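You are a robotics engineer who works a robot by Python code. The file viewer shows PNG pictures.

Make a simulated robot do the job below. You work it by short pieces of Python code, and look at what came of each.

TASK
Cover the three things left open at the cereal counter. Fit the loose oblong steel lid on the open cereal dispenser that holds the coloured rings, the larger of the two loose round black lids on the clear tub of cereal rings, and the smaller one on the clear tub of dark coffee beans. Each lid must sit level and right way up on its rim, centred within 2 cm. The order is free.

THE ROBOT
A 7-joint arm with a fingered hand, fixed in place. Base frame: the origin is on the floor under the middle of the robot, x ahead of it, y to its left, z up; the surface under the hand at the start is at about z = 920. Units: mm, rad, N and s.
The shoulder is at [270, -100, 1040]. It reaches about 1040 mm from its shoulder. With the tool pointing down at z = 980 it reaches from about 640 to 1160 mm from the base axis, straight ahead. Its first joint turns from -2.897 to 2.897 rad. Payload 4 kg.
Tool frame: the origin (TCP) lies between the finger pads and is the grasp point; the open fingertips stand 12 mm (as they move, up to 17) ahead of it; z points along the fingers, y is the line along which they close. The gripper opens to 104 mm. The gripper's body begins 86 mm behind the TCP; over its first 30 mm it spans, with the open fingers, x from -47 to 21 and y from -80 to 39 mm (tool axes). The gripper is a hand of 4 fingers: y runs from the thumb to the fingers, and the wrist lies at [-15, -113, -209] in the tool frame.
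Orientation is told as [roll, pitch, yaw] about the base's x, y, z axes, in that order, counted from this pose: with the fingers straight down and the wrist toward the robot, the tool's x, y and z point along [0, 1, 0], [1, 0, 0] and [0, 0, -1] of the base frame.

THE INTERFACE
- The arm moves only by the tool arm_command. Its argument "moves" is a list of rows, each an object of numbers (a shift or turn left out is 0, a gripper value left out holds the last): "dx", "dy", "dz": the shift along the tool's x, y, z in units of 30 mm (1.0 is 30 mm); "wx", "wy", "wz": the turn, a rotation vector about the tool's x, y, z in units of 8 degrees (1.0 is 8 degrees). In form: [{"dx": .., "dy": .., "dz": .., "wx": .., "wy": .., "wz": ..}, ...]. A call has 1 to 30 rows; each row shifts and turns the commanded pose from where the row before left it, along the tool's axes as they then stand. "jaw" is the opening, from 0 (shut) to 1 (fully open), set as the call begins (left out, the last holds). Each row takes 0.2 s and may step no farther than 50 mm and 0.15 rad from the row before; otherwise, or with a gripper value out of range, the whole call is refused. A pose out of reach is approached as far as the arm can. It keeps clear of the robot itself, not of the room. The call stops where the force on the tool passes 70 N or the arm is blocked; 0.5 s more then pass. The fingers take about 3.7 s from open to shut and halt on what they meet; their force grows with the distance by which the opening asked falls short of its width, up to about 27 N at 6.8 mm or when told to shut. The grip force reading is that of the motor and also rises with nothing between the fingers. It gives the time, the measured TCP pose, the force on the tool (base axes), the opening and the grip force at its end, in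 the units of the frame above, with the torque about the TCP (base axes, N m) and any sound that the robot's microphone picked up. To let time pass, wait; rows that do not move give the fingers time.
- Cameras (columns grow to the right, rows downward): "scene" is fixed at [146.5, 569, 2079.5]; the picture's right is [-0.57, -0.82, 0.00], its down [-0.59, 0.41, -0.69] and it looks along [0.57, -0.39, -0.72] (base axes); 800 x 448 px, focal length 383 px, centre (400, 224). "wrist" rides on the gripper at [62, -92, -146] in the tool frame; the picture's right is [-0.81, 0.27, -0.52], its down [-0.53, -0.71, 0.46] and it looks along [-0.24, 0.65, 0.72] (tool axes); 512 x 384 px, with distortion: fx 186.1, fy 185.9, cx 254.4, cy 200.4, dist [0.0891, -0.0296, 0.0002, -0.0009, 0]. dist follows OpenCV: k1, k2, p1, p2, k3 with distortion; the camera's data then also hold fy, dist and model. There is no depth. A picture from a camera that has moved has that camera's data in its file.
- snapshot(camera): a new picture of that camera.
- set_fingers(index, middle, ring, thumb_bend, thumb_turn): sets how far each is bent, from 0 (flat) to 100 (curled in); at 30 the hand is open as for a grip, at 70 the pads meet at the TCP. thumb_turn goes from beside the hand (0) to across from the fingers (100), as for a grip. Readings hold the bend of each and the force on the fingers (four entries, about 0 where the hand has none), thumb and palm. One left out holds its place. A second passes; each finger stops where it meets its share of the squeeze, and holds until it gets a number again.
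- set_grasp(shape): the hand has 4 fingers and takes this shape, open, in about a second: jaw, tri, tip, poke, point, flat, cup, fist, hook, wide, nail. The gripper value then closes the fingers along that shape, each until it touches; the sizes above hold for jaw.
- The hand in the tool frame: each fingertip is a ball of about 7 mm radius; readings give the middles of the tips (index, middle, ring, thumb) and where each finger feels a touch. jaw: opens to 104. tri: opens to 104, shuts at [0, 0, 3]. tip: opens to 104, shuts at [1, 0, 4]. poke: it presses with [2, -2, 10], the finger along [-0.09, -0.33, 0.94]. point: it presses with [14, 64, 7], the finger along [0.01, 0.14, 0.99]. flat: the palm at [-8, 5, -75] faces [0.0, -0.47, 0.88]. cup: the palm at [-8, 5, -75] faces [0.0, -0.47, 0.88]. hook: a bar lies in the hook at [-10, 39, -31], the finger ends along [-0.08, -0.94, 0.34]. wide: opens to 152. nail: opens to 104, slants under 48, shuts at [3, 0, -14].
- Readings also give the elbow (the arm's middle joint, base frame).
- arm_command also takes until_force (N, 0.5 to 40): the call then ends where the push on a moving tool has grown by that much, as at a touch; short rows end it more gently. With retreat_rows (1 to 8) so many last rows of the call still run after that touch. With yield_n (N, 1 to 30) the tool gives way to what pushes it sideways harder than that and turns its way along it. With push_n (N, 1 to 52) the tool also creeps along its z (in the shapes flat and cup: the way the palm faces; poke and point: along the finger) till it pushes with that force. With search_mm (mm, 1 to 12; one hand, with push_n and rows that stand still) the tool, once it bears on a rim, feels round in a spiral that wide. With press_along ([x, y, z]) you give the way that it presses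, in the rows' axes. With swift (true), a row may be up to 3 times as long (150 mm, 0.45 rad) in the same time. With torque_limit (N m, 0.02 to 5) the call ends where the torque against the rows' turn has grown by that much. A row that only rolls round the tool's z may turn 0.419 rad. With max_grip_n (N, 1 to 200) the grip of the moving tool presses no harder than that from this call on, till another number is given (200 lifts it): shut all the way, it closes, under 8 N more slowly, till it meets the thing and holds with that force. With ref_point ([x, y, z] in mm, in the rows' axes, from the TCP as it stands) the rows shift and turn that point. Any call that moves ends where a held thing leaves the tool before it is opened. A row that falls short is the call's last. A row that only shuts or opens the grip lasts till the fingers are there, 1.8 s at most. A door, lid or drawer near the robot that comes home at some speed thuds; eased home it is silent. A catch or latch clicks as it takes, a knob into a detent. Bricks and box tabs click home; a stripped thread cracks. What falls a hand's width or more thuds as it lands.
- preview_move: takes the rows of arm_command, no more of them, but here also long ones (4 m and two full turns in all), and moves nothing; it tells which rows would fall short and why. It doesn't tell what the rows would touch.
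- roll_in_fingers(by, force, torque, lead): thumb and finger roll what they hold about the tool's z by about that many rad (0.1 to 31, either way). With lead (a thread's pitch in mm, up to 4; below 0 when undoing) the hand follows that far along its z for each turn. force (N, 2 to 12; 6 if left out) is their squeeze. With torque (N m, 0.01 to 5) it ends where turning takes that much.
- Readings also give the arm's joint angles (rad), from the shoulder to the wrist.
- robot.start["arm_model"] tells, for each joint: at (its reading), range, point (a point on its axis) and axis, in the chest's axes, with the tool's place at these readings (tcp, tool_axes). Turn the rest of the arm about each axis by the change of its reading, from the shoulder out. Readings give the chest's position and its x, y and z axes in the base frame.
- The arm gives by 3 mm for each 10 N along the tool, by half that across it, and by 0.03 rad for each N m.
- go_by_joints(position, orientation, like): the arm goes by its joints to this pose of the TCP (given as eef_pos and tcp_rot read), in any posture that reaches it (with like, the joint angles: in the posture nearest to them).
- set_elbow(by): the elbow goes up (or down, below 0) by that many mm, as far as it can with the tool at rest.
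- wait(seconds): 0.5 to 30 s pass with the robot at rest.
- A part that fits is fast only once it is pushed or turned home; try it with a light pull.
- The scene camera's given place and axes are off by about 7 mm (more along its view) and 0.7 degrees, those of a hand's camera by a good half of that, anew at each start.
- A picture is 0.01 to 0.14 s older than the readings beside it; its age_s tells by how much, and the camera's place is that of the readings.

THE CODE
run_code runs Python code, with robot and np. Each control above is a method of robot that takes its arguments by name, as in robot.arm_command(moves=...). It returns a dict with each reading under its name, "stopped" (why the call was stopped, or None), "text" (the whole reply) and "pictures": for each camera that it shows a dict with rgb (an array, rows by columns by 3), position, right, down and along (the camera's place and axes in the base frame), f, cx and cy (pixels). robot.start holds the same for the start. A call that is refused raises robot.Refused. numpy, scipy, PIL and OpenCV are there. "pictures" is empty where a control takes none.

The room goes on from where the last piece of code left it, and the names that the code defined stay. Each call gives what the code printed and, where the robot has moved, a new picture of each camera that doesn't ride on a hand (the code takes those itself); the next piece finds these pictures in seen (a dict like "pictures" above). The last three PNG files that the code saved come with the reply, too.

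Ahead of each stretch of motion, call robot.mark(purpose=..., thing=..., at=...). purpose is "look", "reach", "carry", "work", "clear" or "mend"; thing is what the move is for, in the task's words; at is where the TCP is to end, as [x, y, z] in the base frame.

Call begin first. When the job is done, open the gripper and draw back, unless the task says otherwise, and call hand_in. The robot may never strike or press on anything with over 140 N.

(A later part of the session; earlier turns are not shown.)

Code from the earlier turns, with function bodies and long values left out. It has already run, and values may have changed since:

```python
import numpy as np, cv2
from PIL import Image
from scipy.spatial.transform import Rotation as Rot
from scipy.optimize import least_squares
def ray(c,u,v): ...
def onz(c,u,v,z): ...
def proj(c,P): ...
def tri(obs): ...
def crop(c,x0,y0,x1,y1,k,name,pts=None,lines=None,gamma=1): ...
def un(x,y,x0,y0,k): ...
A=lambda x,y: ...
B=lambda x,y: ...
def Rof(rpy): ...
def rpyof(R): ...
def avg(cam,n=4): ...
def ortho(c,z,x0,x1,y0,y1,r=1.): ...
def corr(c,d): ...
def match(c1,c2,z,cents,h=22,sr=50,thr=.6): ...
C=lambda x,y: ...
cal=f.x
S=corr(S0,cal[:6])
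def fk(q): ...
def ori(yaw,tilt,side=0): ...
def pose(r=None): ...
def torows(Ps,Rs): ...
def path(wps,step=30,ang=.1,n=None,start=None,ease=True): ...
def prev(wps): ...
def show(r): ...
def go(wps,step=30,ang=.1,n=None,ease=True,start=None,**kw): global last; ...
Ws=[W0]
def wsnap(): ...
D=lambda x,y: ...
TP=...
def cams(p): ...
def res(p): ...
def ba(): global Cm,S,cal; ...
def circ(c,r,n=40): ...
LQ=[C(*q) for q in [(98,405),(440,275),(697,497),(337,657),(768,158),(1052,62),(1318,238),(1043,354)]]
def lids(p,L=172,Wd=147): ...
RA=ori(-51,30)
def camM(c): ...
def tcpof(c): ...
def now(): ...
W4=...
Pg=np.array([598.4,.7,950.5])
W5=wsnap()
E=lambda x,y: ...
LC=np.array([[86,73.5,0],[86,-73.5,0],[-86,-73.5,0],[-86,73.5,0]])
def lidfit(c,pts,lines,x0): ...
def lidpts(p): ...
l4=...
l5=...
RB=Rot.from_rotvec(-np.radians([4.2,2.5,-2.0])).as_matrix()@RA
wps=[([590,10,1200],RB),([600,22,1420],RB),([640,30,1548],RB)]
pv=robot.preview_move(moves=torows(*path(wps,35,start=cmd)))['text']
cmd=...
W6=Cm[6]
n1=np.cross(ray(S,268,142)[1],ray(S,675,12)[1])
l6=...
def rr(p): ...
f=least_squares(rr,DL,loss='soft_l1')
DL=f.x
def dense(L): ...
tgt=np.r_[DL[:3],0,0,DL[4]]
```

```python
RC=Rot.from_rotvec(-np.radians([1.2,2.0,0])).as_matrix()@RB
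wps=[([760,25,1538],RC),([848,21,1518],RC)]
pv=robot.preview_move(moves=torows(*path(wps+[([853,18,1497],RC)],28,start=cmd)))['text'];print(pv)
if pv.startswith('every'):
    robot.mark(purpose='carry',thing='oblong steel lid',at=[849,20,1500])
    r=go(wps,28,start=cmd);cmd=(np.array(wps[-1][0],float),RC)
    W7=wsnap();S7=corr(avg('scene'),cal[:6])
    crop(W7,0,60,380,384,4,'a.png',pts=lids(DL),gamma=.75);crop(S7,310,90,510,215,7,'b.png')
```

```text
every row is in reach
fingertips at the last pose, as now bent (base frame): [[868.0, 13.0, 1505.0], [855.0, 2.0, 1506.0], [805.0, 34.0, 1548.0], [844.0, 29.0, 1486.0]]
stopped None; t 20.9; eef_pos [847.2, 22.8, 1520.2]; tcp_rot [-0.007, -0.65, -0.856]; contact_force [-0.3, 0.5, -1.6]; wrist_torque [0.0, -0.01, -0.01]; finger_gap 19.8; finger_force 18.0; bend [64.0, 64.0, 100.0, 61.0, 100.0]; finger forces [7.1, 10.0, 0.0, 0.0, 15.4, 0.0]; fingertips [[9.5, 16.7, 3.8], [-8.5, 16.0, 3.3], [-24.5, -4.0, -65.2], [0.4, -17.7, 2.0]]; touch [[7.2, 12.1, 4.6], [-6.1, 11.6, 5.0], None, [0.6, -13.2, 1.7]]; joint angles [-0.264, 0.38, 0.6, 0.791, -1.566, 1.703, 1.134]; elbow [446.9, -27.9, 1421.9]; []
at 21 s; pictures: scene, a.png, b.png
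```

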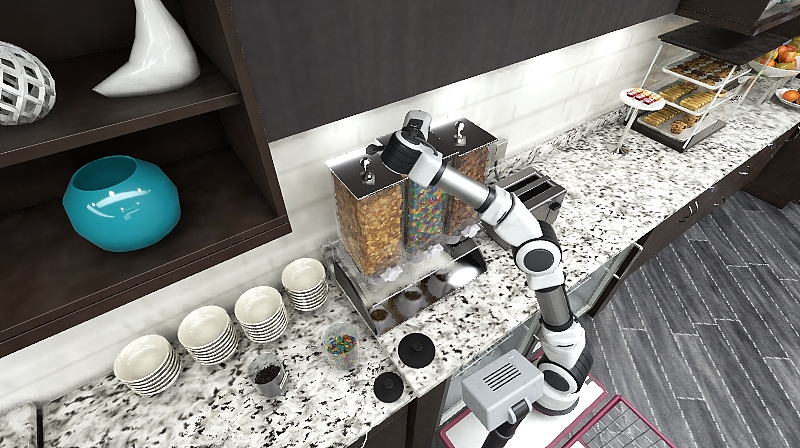

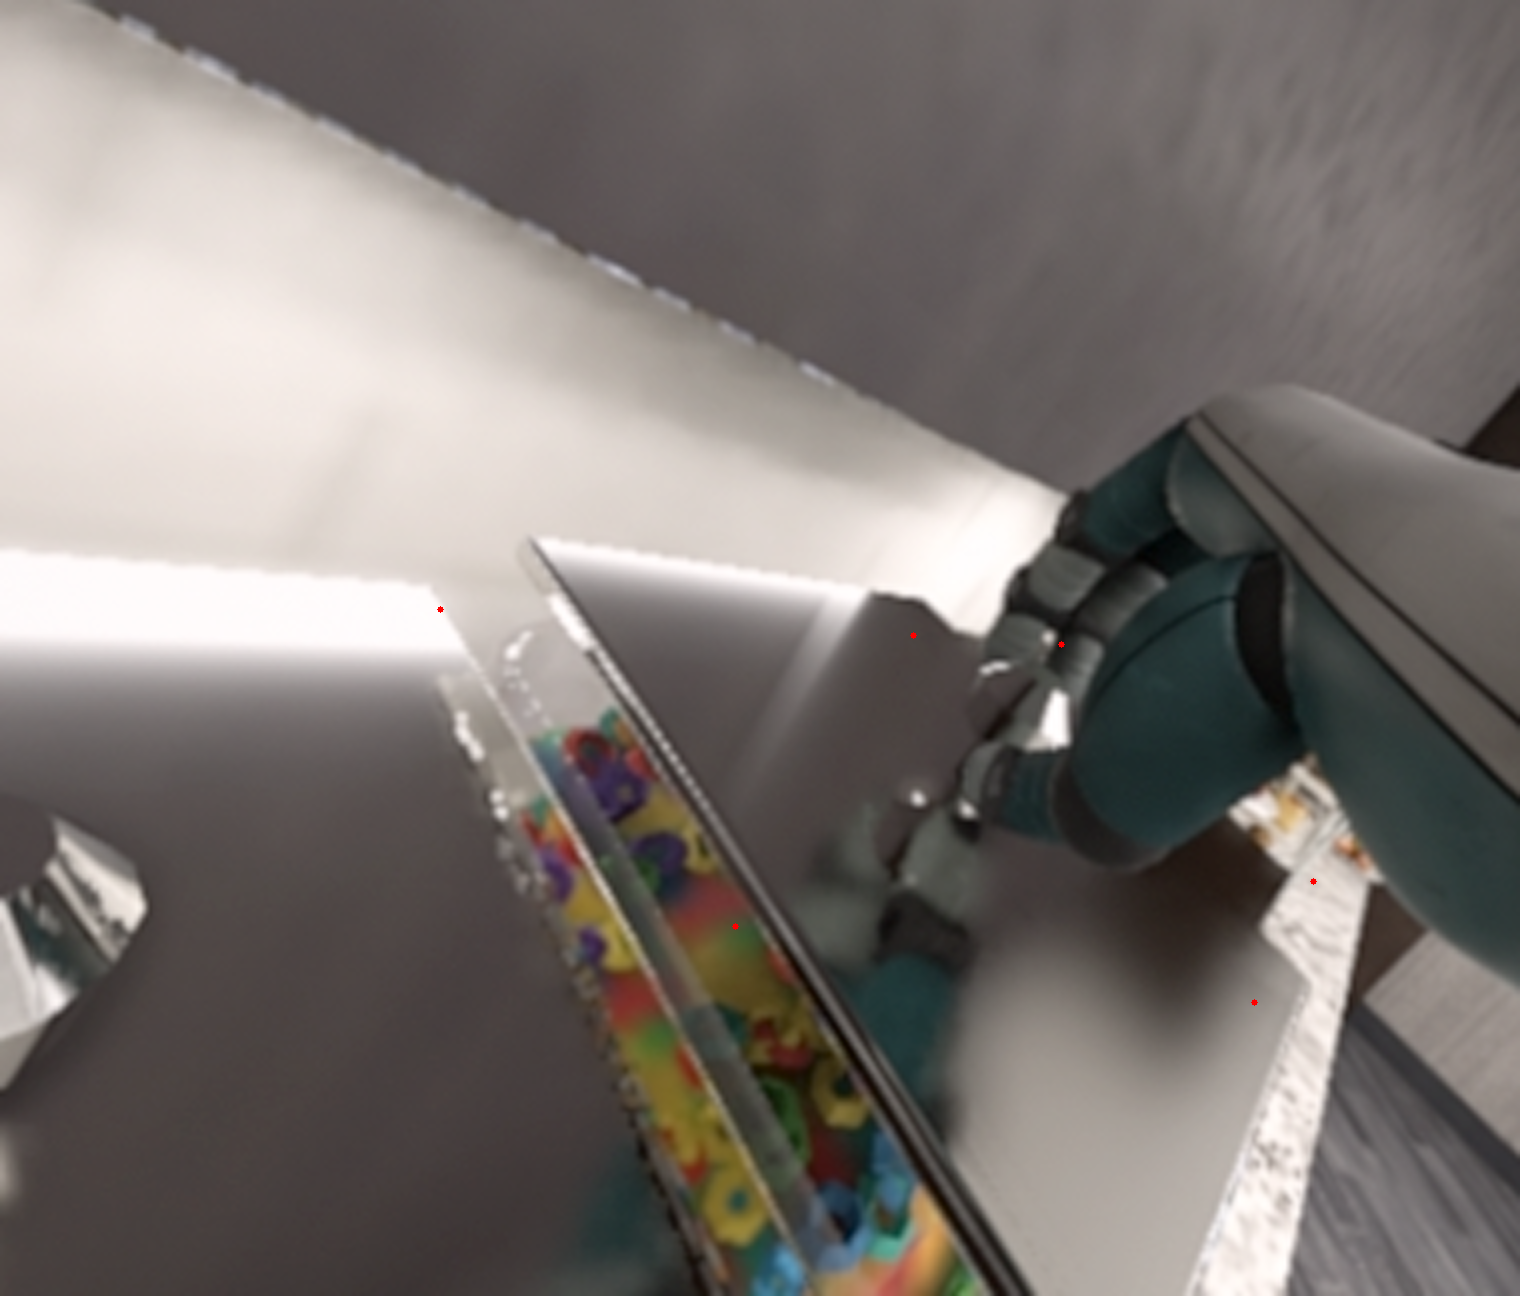

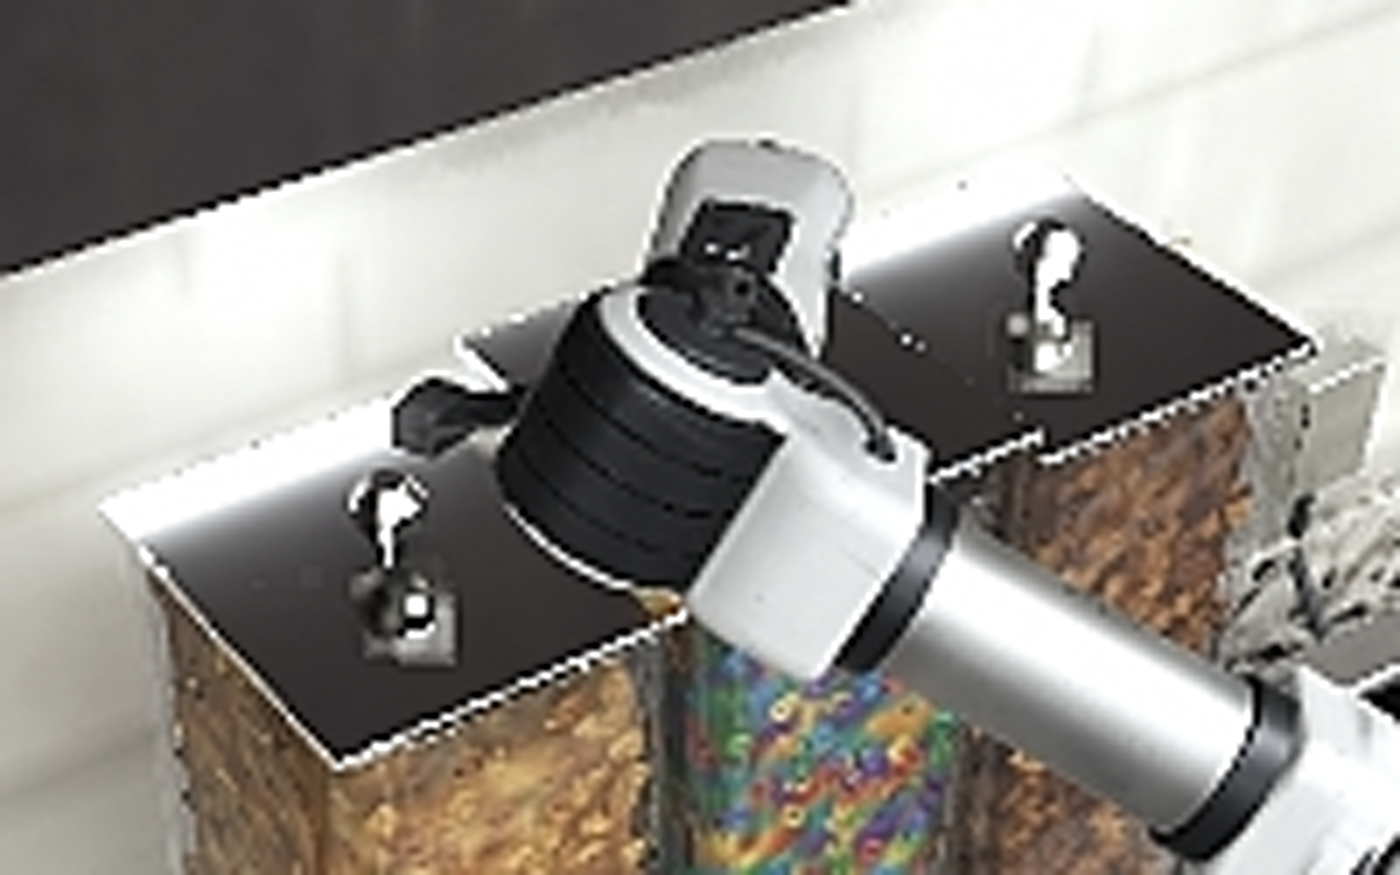

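```python
F=lambda x,y:un(x,y,0,60,4);C7=lambda x,y:un(x,y,310,90,7)
def lr(c,a,b,q):
    n=np.cross(a-c['position'],b-c['position']);return [n@ray(c,*q)[1]/np.linalg.norm(n)*220]
def rr(p):
    L=lids(p[:5],p[11],p[12]);H=p[5:8]+(Rot.from_rotvec(p[8:11]).as_matrix()@(LC*[p[11]/172,p[12]/147,1]).T).T
    w7=corr(W7,p[13:19]);w6=corr(W6,p[19:25]);s=corr(S,p[25:31])
    o=[(proj(s,L)-LQ).ravel(),(proj(s,H[[0,2]])-[C7(458,340),C7(1045,430)]).ravel()/.6]
    o+=[(proj(w6,L[[1,2,4]])-[D(170,379),D(297,622),D(503,487)]).ravel(),lr(w6,L[0],L[1],D(0,327)),lr(w6,L[2],L[3],D(0,606))]
    o+=[(proj(w7,np.vstack([H[:3],L[[1,6]]]))-[F(533,537),F(920,600),F(1312,982),F(430,585),F(1292,872)]).ravel()/.6]
    o+=[lr(w7,H[0],H[3],F(1033,1290)),lr(w7,H[2],H[3],F(1192,1290)),lr(w7,L[0],L[1],F(0,548)),lr(w7,L[1],L[2],F(815,1290)),lr(w7,L[6],L[7],F(1260,925))]
    o+=[(p[11:13]-[173,147.5])/1.5,p[13:16]/.008,p[16:19]/3,p[19:22]/.008,p[22:25]/3,p[25:28]/.006,p[28:31]/5]
    return np.concatenate(o)
f=least_squares(rr,np.r_[DL,845,25,1500,0,0,0,173,147.5,np.zeros(18)],loss='soft_l1',x_scale='jac');p=f.x
print('target',p[:4],np.degrees(p[4]),'held',p[5:8],np.degrees(p[8:11]),p[11:13]);print(p[13:]);print(f.fun)
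print(tcpof(Ws[7])[0])
```

```text
target [ 856.88   17.6  1475.97  158.21] -0.058140209595898204 held [ 845.44   22.77 1500.08] [ 0.22  1.44 -1.27] [176.07 148.12]
[ 0.    0.01 -0.    0.7   0.64 -1.61  0.    0.    0.    0.06 -0.6   0.21  0.   -0.    0.   -0.04 -1.27  5.34]
[ 0.71 -0.8  -0.49  0.35 -0.56  0.88  0.34 -0.46  0.65 -0.48 -2.23 -0.54 -0.02 -0.13  0.25 -0.09  1.03  0.17 -0.87  0.45  0.23  0.13 -0.1   0.2
 -0.27 -0.33  0.36 -0.03 -0.39 -0.13  3.03  0.42 -0.44 -0.39  0.16  0.05  0.09 -0.21  0.11  0.33 -0.15 -0.55  0.15  2.05  0.42  0.32  0.66 -0.62
  0.23  0.21 -0.54  0.24  0.09  0.38  0.02 -0.2   0.07  0.4  -0.19  0.1  -0.01 -0.25  1.07]
[ 848.57   21.78 1519.63]
at 21 s; pictures: none, as the robot has not moved
```

```python
def parts(p):
    L=lids(p[:5],p[11],p[12]);H=p[5:8]+(Rot.from_rotvec(p[8:11]).as_matrix()@(LC*[p[11]/172,p[12]/147,1]).T).T
    return L,H,(L[:4]+L[4:])/2
L,H,T=parts(p);ix=[0,1,2,3,0]
crop(corr(W7,p[13:19]),0,170,350,384,4,'a.png',lines=[dense(L[:4][ix]),dense(L[4:][ix]),dense(H[ix]),dense(T[ix]-[0,0,6])])
crop(corr(W6,p[19:25]),0,90,280,230,5,'b.png',lines=[dense(L[:4][ix]),dense(L[4:][ix]),dense(T[ix]-[0,0,6])])
crop(W7,90,180,190,280,10,'c.png',gamma=1.5)
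```

```text
Traceback (most recent call last):
  File "code22", line 6, in <module>
    crop(corr(W7,p[13:19]),0,170,350,384,4,'a.png',lines=[dense(L[:4][ix]),dense(L[4:][ix]),dense(H[ix]),dense(T[ix]-[0,0,6])])
    ~~~~^^^^^^^^^^^^^^^^^^^^^^^^^^^^^^^^^^^^^^^^^^^^^^^^^^^^^^^^^^^^^^^^^^^^^^^^^^^^^^^^^^^^^^^^^^^^^^^^^^^^^^^^^^^^^^^^^^^^^^^
  File "code2", line 39, in crop
    for a,b in zip(Q[:-1],Q[1:]): cv2.line(im,f(a),f(b),(255,0,255),1,cv2.LINE_AA)
                                  ~~~~~~~~^^^^^^^^^^^^^^^^^^^^^^^^^^^^^^^^^^^^^^^^
cv2.error: OpenCV(4.12.0) :-1: error: (-5:Bad argument) in function 'line'
> Overload resolution failed:
>  - Can't parse 'pt2'. Sequence item with index 0 has a wrong type
>  - Can't parse 'pt2'. Sequence item with index 0 has a wrong type
at 21 s; pictures: none, as the robot has not moved
```

```python
def crop(c,x0,y0,x1,y1,k,name,pts=None,lines=None,gamma=1):
    im=c['rgb'][y0:y1,x0:x1]
    if gamma!=1: im=(255*(im/255.)**gamma).astype(np.uint8)
    im=cv2.resize(np.ascontiguousarray(im),None,fx=k,fy=k,interpolation=cv2.INTER_CUBIC)
    f=lambda q:(int(round((q[0]-x0+.5)*k-.5)),int(round((q[1]-y0+.5)*k-.5)))
    def ok(P):
        d=np.atleast_2d(P)-c['position'];return d@c['along']/np.linalg.norm(d,axis=1)>.52
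    if pts is not None:
        for q,g in zip(proj(c,pts),ok(pts)):
            if g: cv2.circle(im,f(q),3,(255,0,0),-1)
    for L in (lines or []):
        Q=proj(c,L);g=ok(L)
        for i in range(len(Q)-1):
            if g[i] and g[i+1]: cv2.line(im,f(Q[i]),f(Q[i+1]),(255,0,255),1,cv2.LINE_AA)
    Image.fromarray(im).save(name)
crop(corr(W7,p[13:19]),0,170,350,384,4,'a.png',lines=[dense(L[:4][ix]),dense(L[4:][ix]),dense(H[ix]),dense(T[ix]-[0,0,6])])
crop(corr(W6,p[19:25]),0,90,280,230,5,'b.png',lines=[dense(L[:4][ix]),dense(L[4:][ix]),dense(T[ix]-[0,0,6])])
crop(W7,90,180,190,280,10,'c.png',gamma=1.5)
```

```text
at 21 s; pictures: a.png, b.png, c.png
```

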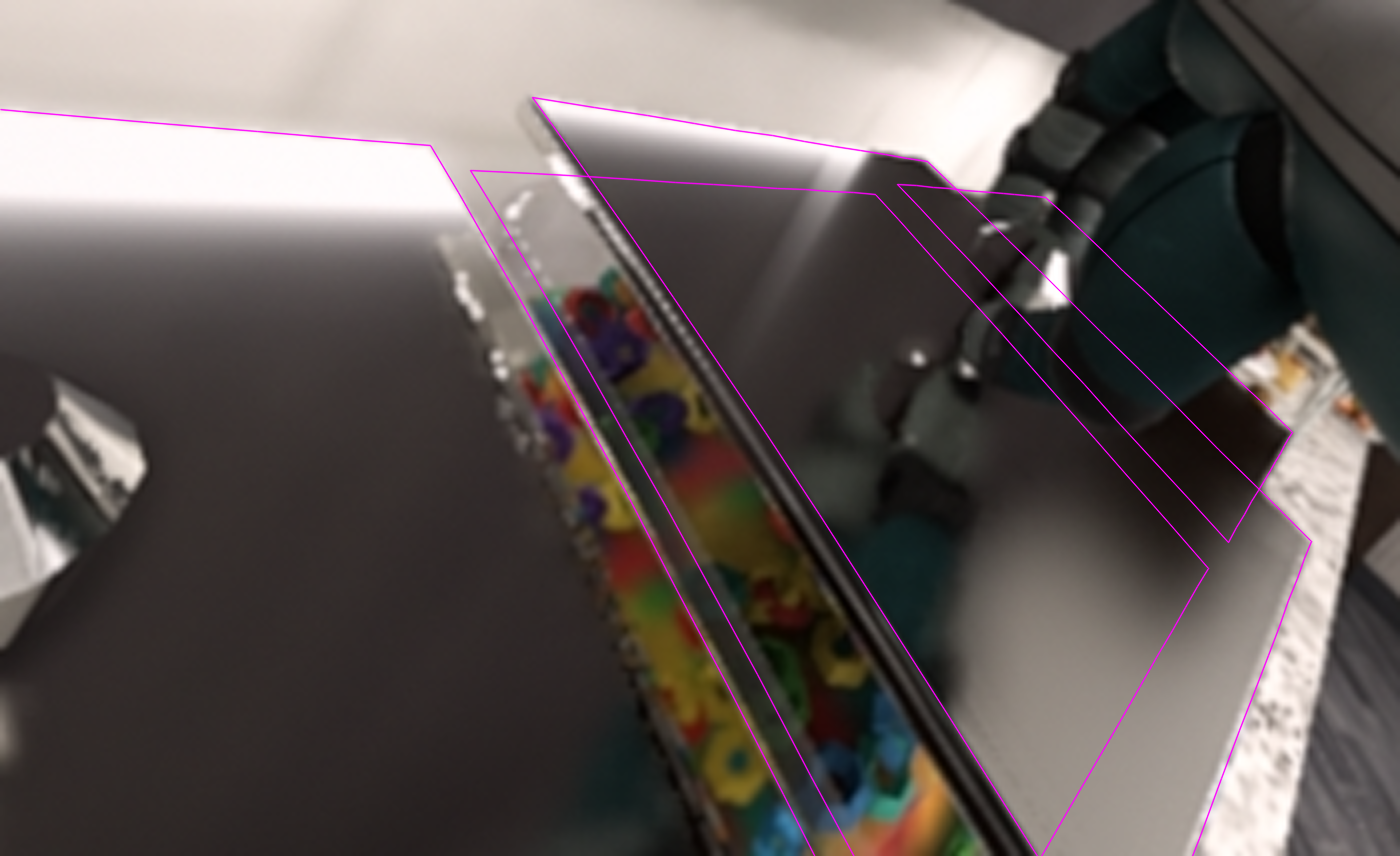

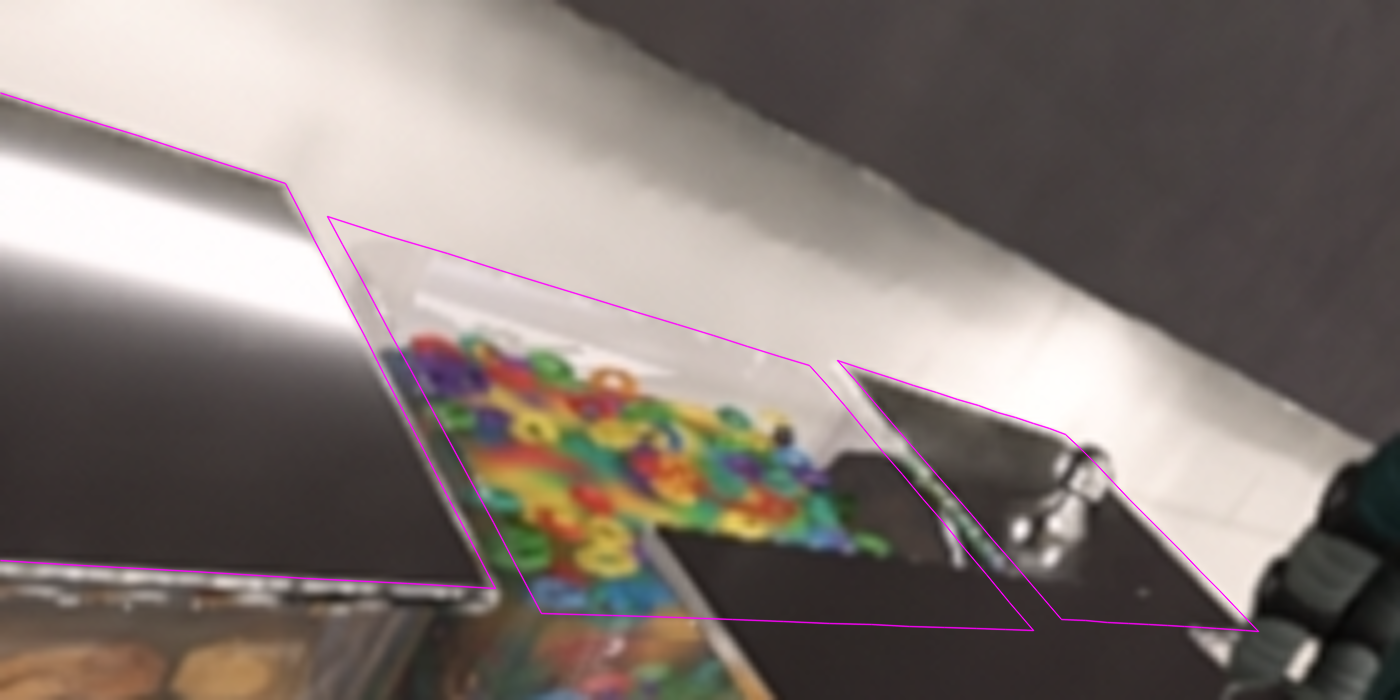

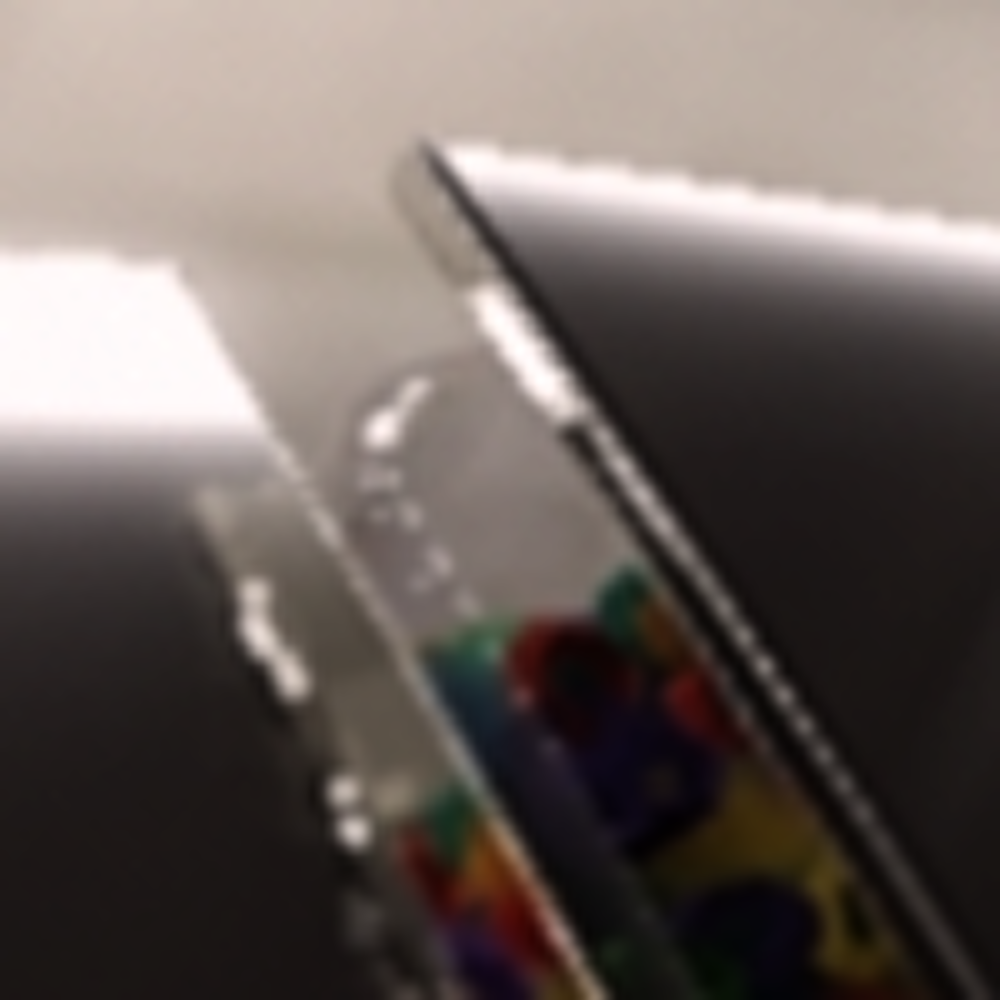

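```python
RD=Rot.from_rotvec(np.radians([-.2,-1.3,1.1])).as_matrix()@RC
P1=cmd[0]+[10.3,-5,-14];P2=cmd[0]+[10.5,-5,-30]
print(robot.preview_move(moves=torows(*path([(P1,RD),(P2,RD)],5,start=cmd,ease=False)))['text'])
robot.mark(purpose='carry',thing='oblong steel lid',at=[858,16,1495])
r=go([(P1,RD),(P2,RD)],4,start=cmd,ease=False,until_force=2.5)
W8=wsnap();S8=corr(avg('scene'),cal[:6]);print(tcpof(Ws[-1])[0])
crop(corr(W8,p[13:19]),0,150,350,384,4,'a.png',lines=[dense(L[:4][ix]),dense(L[4:][ix]),dense(T[ix])]);crop(S8,310,90,510,215,7,'b.png')
```

```text
every row is in reach
fingertips at the last pose, as now bent (base frame): [[874.0, 11.0, 1496.0], [861.0, 0.0, 1497.0], [809.0, 32.0, 1538.0], [850.0, 27.0, 1477.0]]
stopped stopped in row 9: the force on the tool changed by as much as was asked; the commanded pose now lies on the row's line, as far along as the tool got; t 23.4; eef_pos [857.7, 14.9, 1493.1]; tcp_rot [0.02, -0.672, -0.856]; contact_force [0.1, -0.5, -1.0]; wrist_torque [-0.04, -0.05, 0.02]; finger_gap 19.8; finger_force 18.0; bend [63.0, 64.0, 100.0, 61.0, 100.0]; finger forces [7.4, 10.1, 0.0, 0.0, 16.0, 0.0]; fingertips [[9.5, 16.7, 3.8], [-8.5, 16.0, 3.3], [-24.5, -4.0, -65.2], [0.4, -17.7, 2.0]]; touch [[7.0, 12.1, 3.8], [-6.5, 11.8, 4.2], None, [1.1, -12.3, 1.7]]; joint angles [-0.19, 0.325, 0.599, 0.965, -1.513, 1.625, 1.262]; elbow [429.6, -45.9, 1431.7]; []
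[ 856.63   16.36 1494.14]
at 23 s; pictures: scene, a.png, b.png
```

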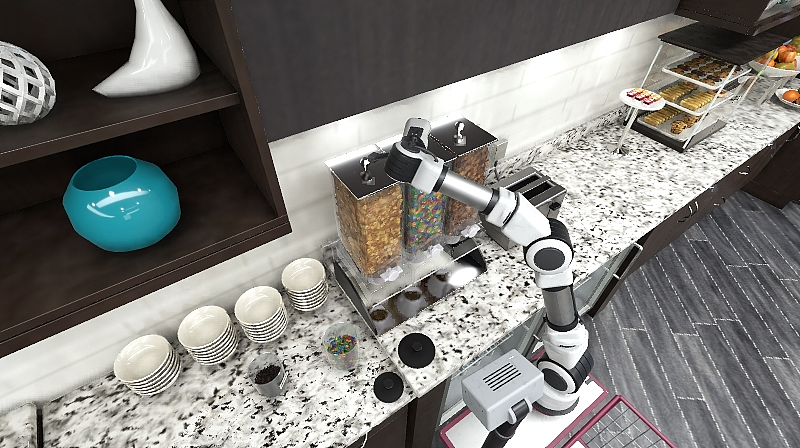

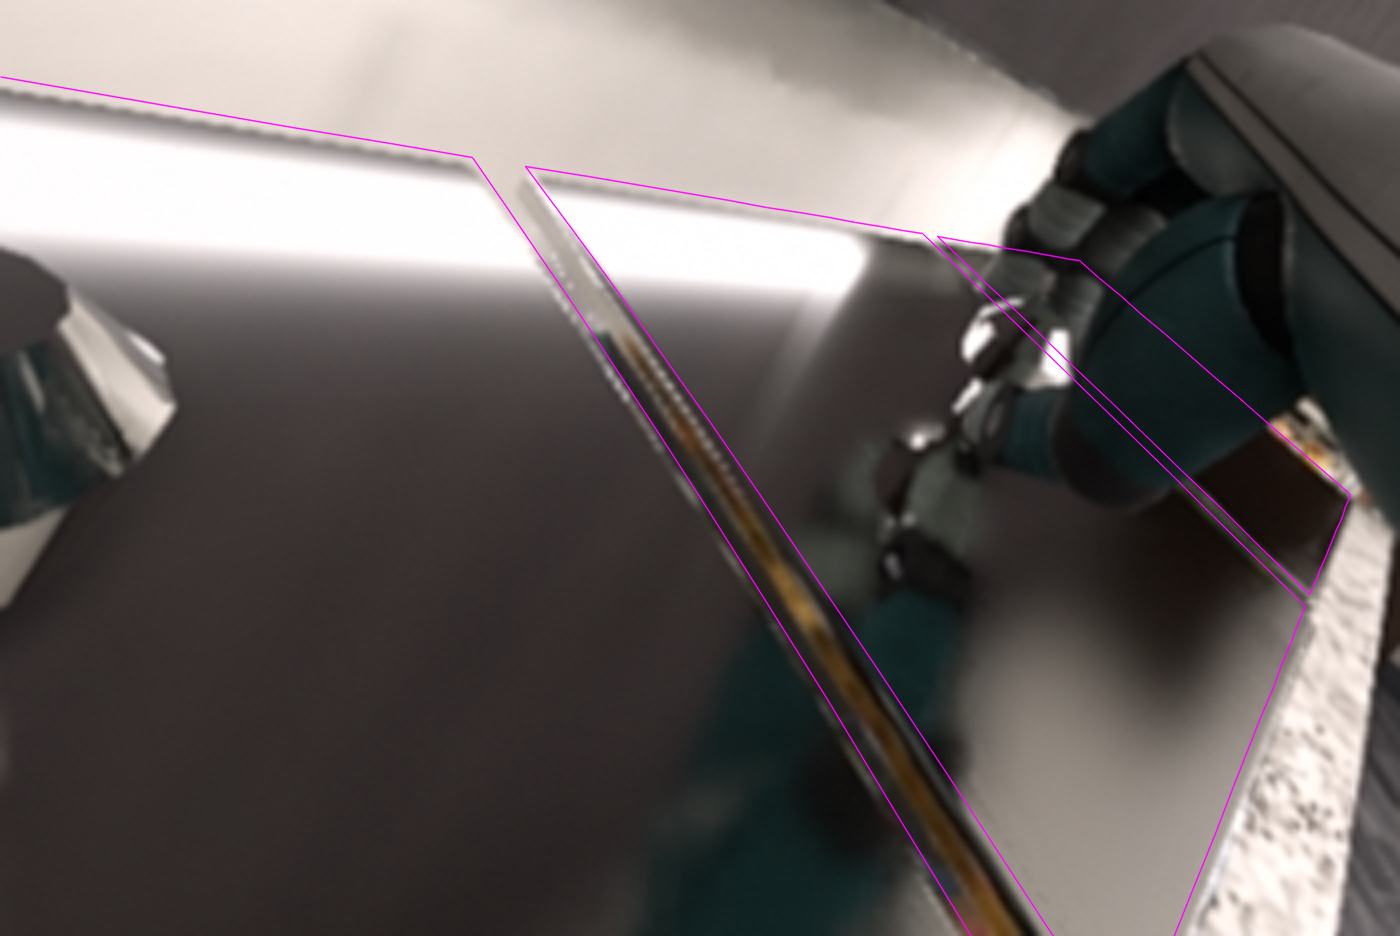

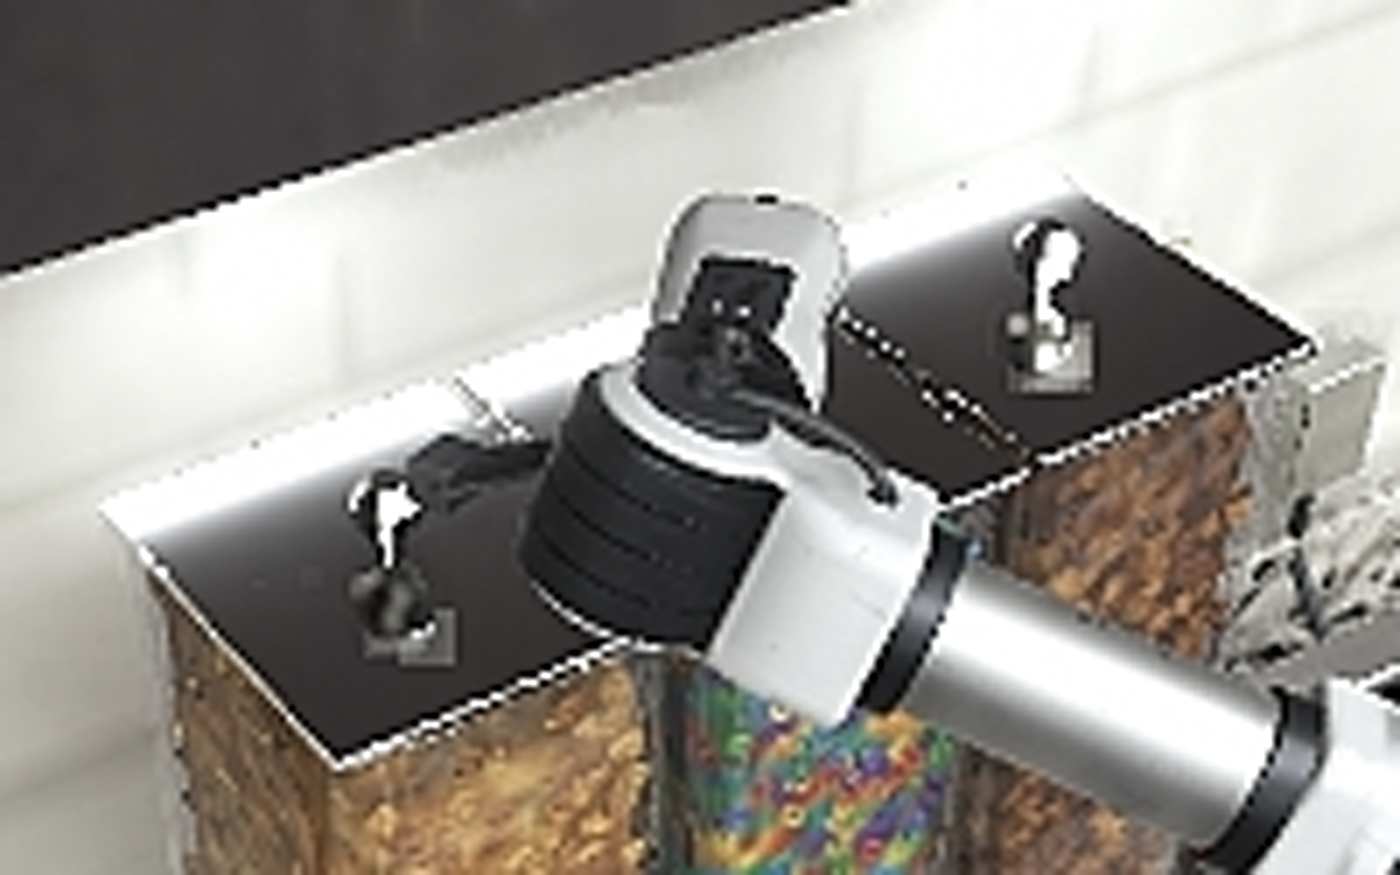

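```python
Pc=np.array([857.5,16,1493.5])
Pe=Pc-38*RD[:,2]-2*RD[:,1]+[0,0,8]
robot.mark(purpose='clear',thing='oblong steel lid',at=[float(v) for v in Pe.round()])
last=robot.set_fingers(index=55,middle=55,thumb_bend=59);show(last)
W9=wsnap()
crop(corr(W9,p[13:19]),0,150,350,384,4,'a.png')
if max(last['finger forces'])<3:
    r=go([(Pc-8*RD[:,2]-1*RD[:,1],RD),(Pe,RD)],n=5,start=(Pc,RD));cmd=(Pe,RD)
    W10=wsnap();crop(corr(W10,p[13:19]),0,150,350,384,4,'b.png',lines=[dense(T[ix])])
```

```text
stopped None; t 24.6; eef_pos [857.8, 15.1, 1492.9]; tcp_rot [0.018, -0.671, -0.855]; contact_force [-0.4, 0.4, -0.3]; wrist_torque [-0.01, -0.03, -0.02]; finger_gap 29.1; finger_force 0.0; bend [55.0, 55.0, 100.0, 63.0, 100.0]; finger forces [0.0, 0.0, 0.1, 0.0, 0.7, 0.1]; fingertips [[9.5, 26.2, 4.0], [-8.8, 27.0, 3.2], [-24.5, -4.0, -65.2], [1.4, -17.3, 3.5]]; touch [None, None, None, [2.7, -10.2, 1.7]]; joint angles [-0.19, 0.326, 0.599, 0.963, -1.513, 1.625, 1.26]; elbow [429.6, -45.9, 1431.7]; []
stopped None; t 26.2; eef_pos [841.0, 34.4, 1532.1]; tcp_rot [0.02, -0.669, -0.856]; contact_force [0.9, -0.3, 0.7]; wrist_torque [-0.02, 0.02, 0.01]; finger_gap 34.1; finger_force 0.1; bend [55.0, 55.0, 100.0, 59.0, 100.0]; finger forces [0.1, 0.0, 0.0, 0.1, 0.1, 0.1]; fingertips [[6.1, 26.1, 4.8], [-11.1, 26.5, 4.3], [-24.5, -4.0, -65.2], [-2.3, -22.2, 3.7]]; touch None; joint angles [-0.304, 0.377, 0.586, 0.773, -1.581, 1.703, 1.136]; elbow [439.8, -25.4, 1423.2]; []
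at 26 s; pictures: scene, a.png, b.png
```

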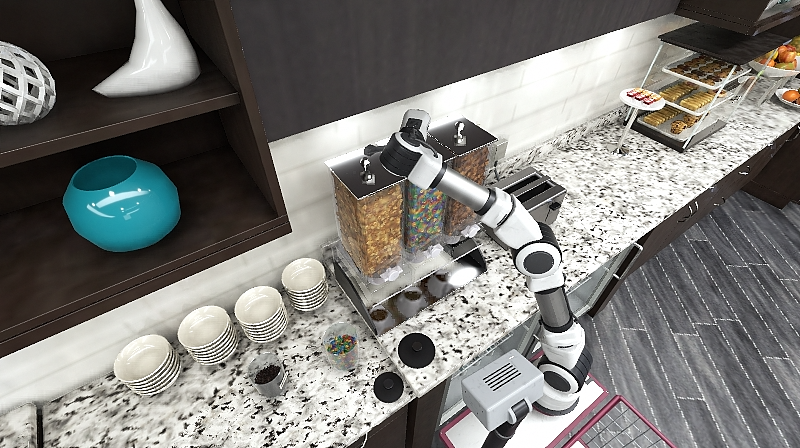

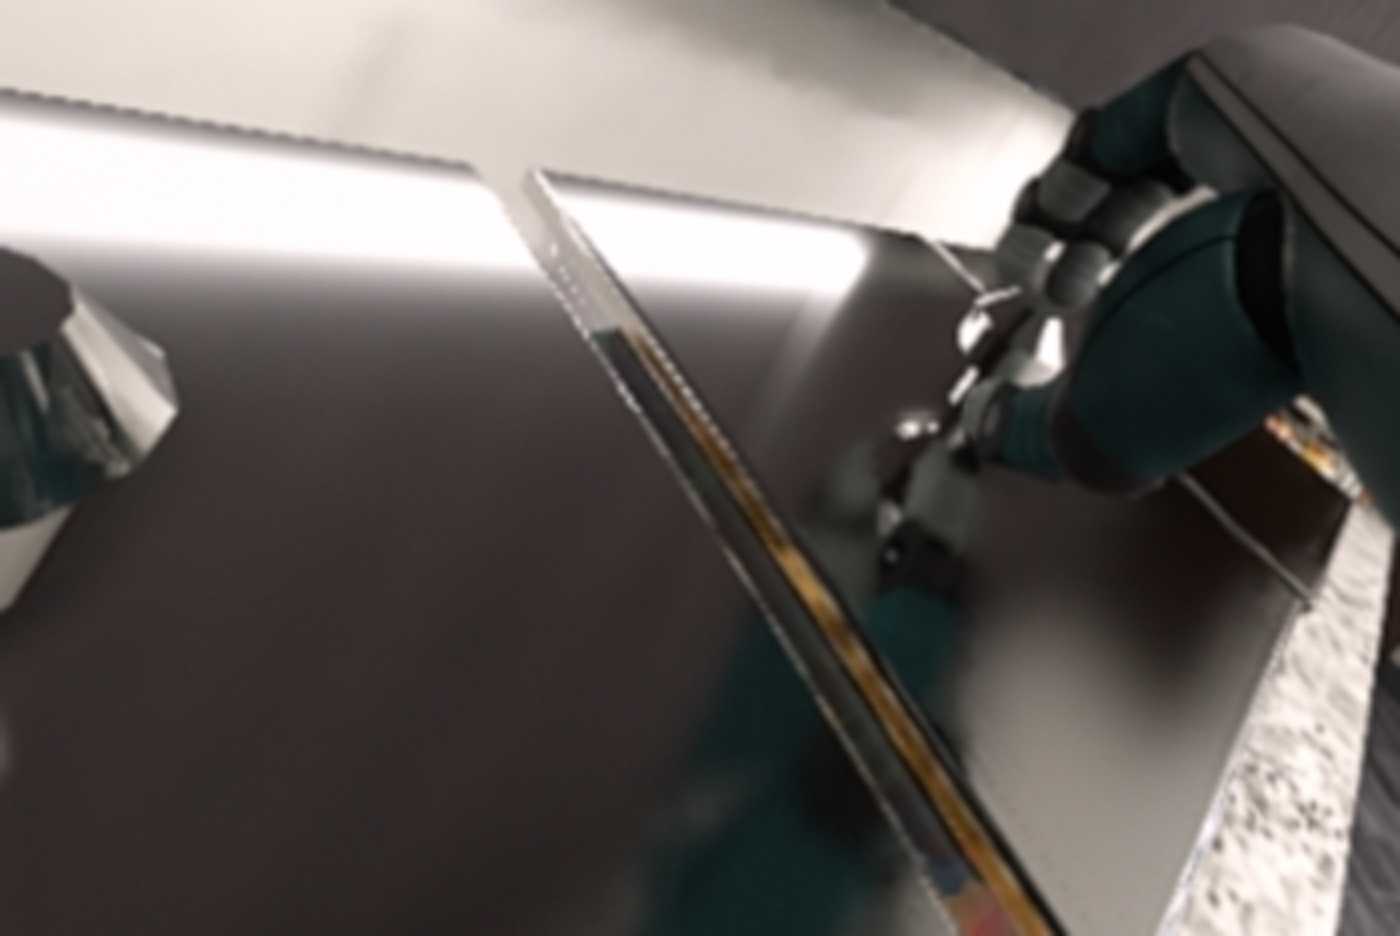

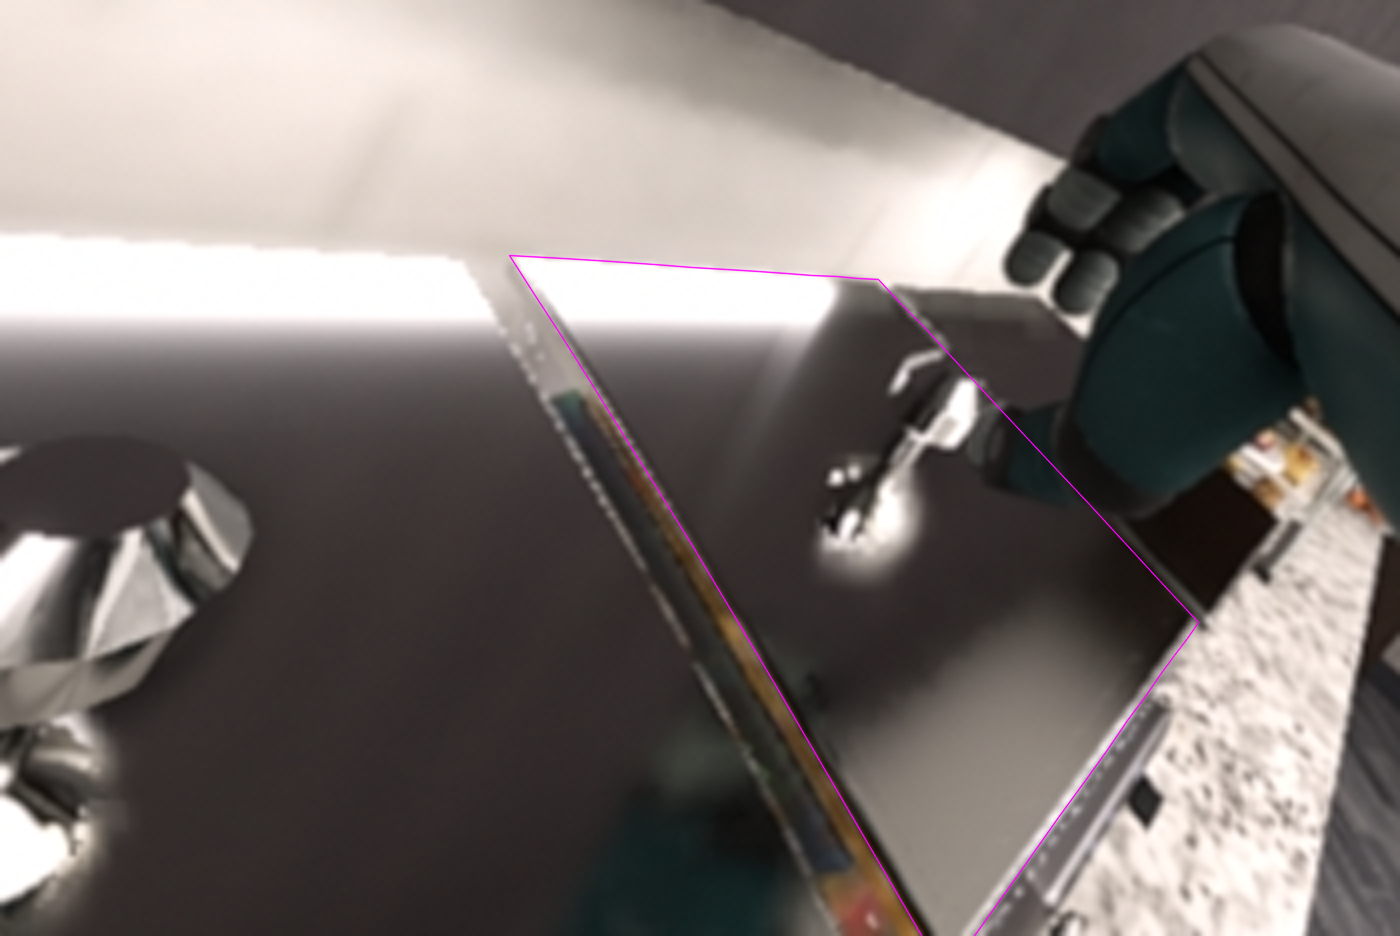

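```python
Tsteel=T.copy();psteel=p.copy()
TP['L1'].append((7,F(430,585)));TP['R2']=[('s',LQ[6]),(7,F(1292,872))]
TP.pop('shelf');TP.pop('Rk')
ba()
Bc=lambda x,y:un(x,y,360,280,9);Tc=lambda x,y:un(x,y,235,310,9)
def cfit(c,pts,z):
    Q=np.array([onz(c,*q,z)[:2] for q in pts]);f=least_squares(lambda p:np.linalg.norm(Q-p[:2],axis=1)-p[2],[*Q.mean(0),50]);return f.x
bigS=[Bc(*q) for q in [(343,635),(505,476),(678,640),(520,795),(390,520),(630,520),(628,752),(395,748)]]
smS=[Bc(*q) for q in [(124,970),(262,828),(393,962),(255,1106),(165,868),(355,866),(352,1066),(162,1068)]]
for z in (900,910,925): print(z,'big',cfit(S,bigS,z),'small',cfit(S,smS,z))
for z in (930,940,950,960): print(z,onz(S,*Bc(514,594),z),onz(S,*Bc(256,933),z))
t1S=[Tc(*q) for q in [(958,112),(826,185),(790,280),(905,402),(1040,365),(1105,250),(1075,160)]]
t2S=[Tc(*q) for q in [(290,382),(160,455),(118,550),(170,648),(270,668),(398,572),(420,490)]]
for z in (1000,1020,1040,1060): print(z,'rings',cfit(S,t1S,z),'coffee',cfit(S,t2S,z))
print('bases',onz(S,*Tc(975,548),905),onz(S,*Tc(320,785),905))
for q in [(291,232),(0,356),(230,0)]:
    o,d=ray(S,*q);print([o+d*(x-o[0])/d[0] for x in (650,700,750,800)])
Image.fromarray(ortho(S,910,430,1100,100,900,.7)).save('a.png')
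```

```text
[ 0.92  0.69 -0.44] [-2.67 -1.28 -4.92] [-0.45 -0.35 -0.06] [  1.69  -5.67  -9.88 919.88 910.  ] rms 0.7760752789434566
c1 [685.27  74.07 926.74] [2.7, 0.7, 2.1]
c2 [682.8  -74.17 926.64] [2.5, 1.4, 1.2]
c3 [509.82 -72.97 927.77] [3.4, 2.3, 2.4]
top [597.36  -0.3  961.06] [0.1, 0.1]
ball [596.42   0.49 946.93] [0.9, 0.9, 0.9]
tapm [ 727.98   14.71 1159.05] [2.0, 1.3, 1.8]
tapr [ 728.37 -145.56 1156.48] [1.3, 0.8, 1.7]
tray [ 693.78 -233.48  921.91] [0.9, 0.8, 0.4]
L1 [ 946.1   102.33 1474.49] [1.1, 0.9, 1.0]
L2 [ 765.55  103.6  1477.71] [1.2, 1.2]
R0 [ 942.73  -63.85 1474.85] [1.3, 1.3]
held [ 721.32  111.49 1526.32] [0.4, 0.4]
R2 [ 770.2  -219.82 1471.54] [0.1, 0.1]
900 big [595.28 174.47  61.93] small [546.53 317.65  46.55]
910 big [591.48 177.84  61.41] small [543.15 319.81  46.15]
925 big [585.79 182.88  60.62] small [538.08 323.04  45.57]
930 [594.03 175.79 930.  ] [545.19 319.34 930.  ]
940 [590.14 179.22 940.  ] [541.73 321.53 940.  ]
950 [586.26 182.66 950.  ] [538.27 323.73 950.  ]
960 [582.38 186.1  960.  ] [534.81 325.92 960.  ]
1000 rings [720.83 379.14  53.5 ] coffee [760.93 603.69  47.21]
1020 rings [710.23 382.71  52.52] coffee [749.58 603.12  46.34]
1040 rings [699.62 386.28  51.53] coffee [738.23 602.54  45.47]
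1060 rings [689.01 389.85  50.54] coffee [726.89 601.97  44.6 ]
bases [667.39 408.46 905.  ] [719.33 626.09 905.  ]
[array([ 650.  ,  455.11, 1577.18]), array([ 700.  ,  443.45, 1526.92]), array([ 750.  ,  431.8 , 1476.65]), array([ 800.  ,  420.14, 1426.38])]
[array([ 650.  ,  876.86, 1580.2 ]), array([ 700.  ,  907.05, 1530.23]), array([ 750.  ,  937.23, 1480.26]), array([ 800.  ,  967.41, 1430.3 ])]
[array([ 650.  ,  452.83, 1953.75]), array([ 700.  ,  440.94, 1940.84]), array([ 750.  ,  429.06, 1927.93]), array([ 800.  ,  417.18, 1915.01])]
at 26 s; pictures: a.png
```

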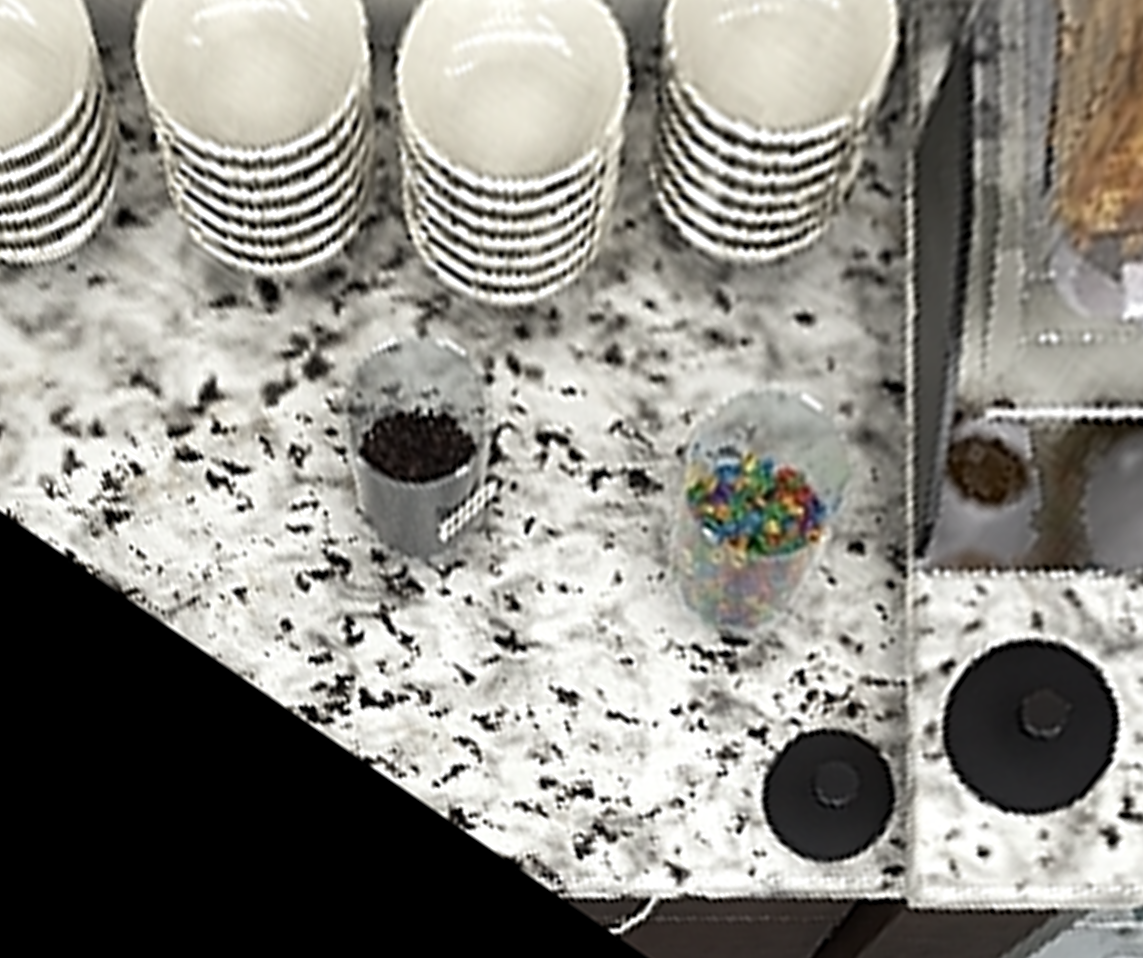

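```python
RE=ori(30,0)
wps=[([740,55,1550],ori(-44,35)),([640,105,1450],ori(-20,24)),([598,168,1200],ori(18,6)),([586,183,1020],RE)]
rows=torows(*path(wps,38,.11,start=cmd));print(len(rows))
pv=robot.preview_move(moves=rows+[{'dz':2.8}])['text'];print(pv)
if pv.startswith('every'):
    robot.mark(purpose='reach',thing='larger round black lid',at=[586,183,944])
    r=go(wps,38,.11,start=cmd,jaw=.55);cmd=(np.array(wps[-1][0],float),RE)
    W11=wsnap();print(len(Ws)-1)
    crop(W11,0,0,512,384,3,'a.png',lines=[circ([586,183,925],60.6),circ([586,183,951],16),circ([705,385,1030],52),circ([750,603,1020],46)],gamma=.7)
    crop(corr(avg('scene'),cal[:6]),310,105,510,215,7,'b.png')
```

```text
21
every row is in reach
fingertips at the last pose, as now bent (base frame): [[608.0, 201.0, 932.0], [617.0, 186.0, 932.0], [597.0, 159.0, 1001.0], [570.0, 170.0, 933.0]]
stopped None; t 31.3; eef_pos [588.0, 182.9, 1019.8]; tcp_rot [-0.005, 0.004, 0.516]; contact_force [0.3, -0.2, -0.5]; wrist_torque [-0.01, 0.0, -0.03]; finger_gap 56.3; finger_force 0.1; bend [48.0, 48.0, 95.0, 49.0, 100.0]; finger forces [0.0, 0.0, 0.0, 0.0, 0.0, 0.0]; fingertips [[7.2, 35.0, 4.2], [-7.9, 36.2, 4.7], [-25.0, -6.7, -54.7], [-0.4, -37.3, 3.0]]; touch None; joint angles [-0.407, -0.063, 0.344, 2.405, -0.644, 0.209, 0.831]; elbow [272.5, -82.0, 1465.7]; []
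11
at 31 s; pictures: scene, a.png, b.png
```

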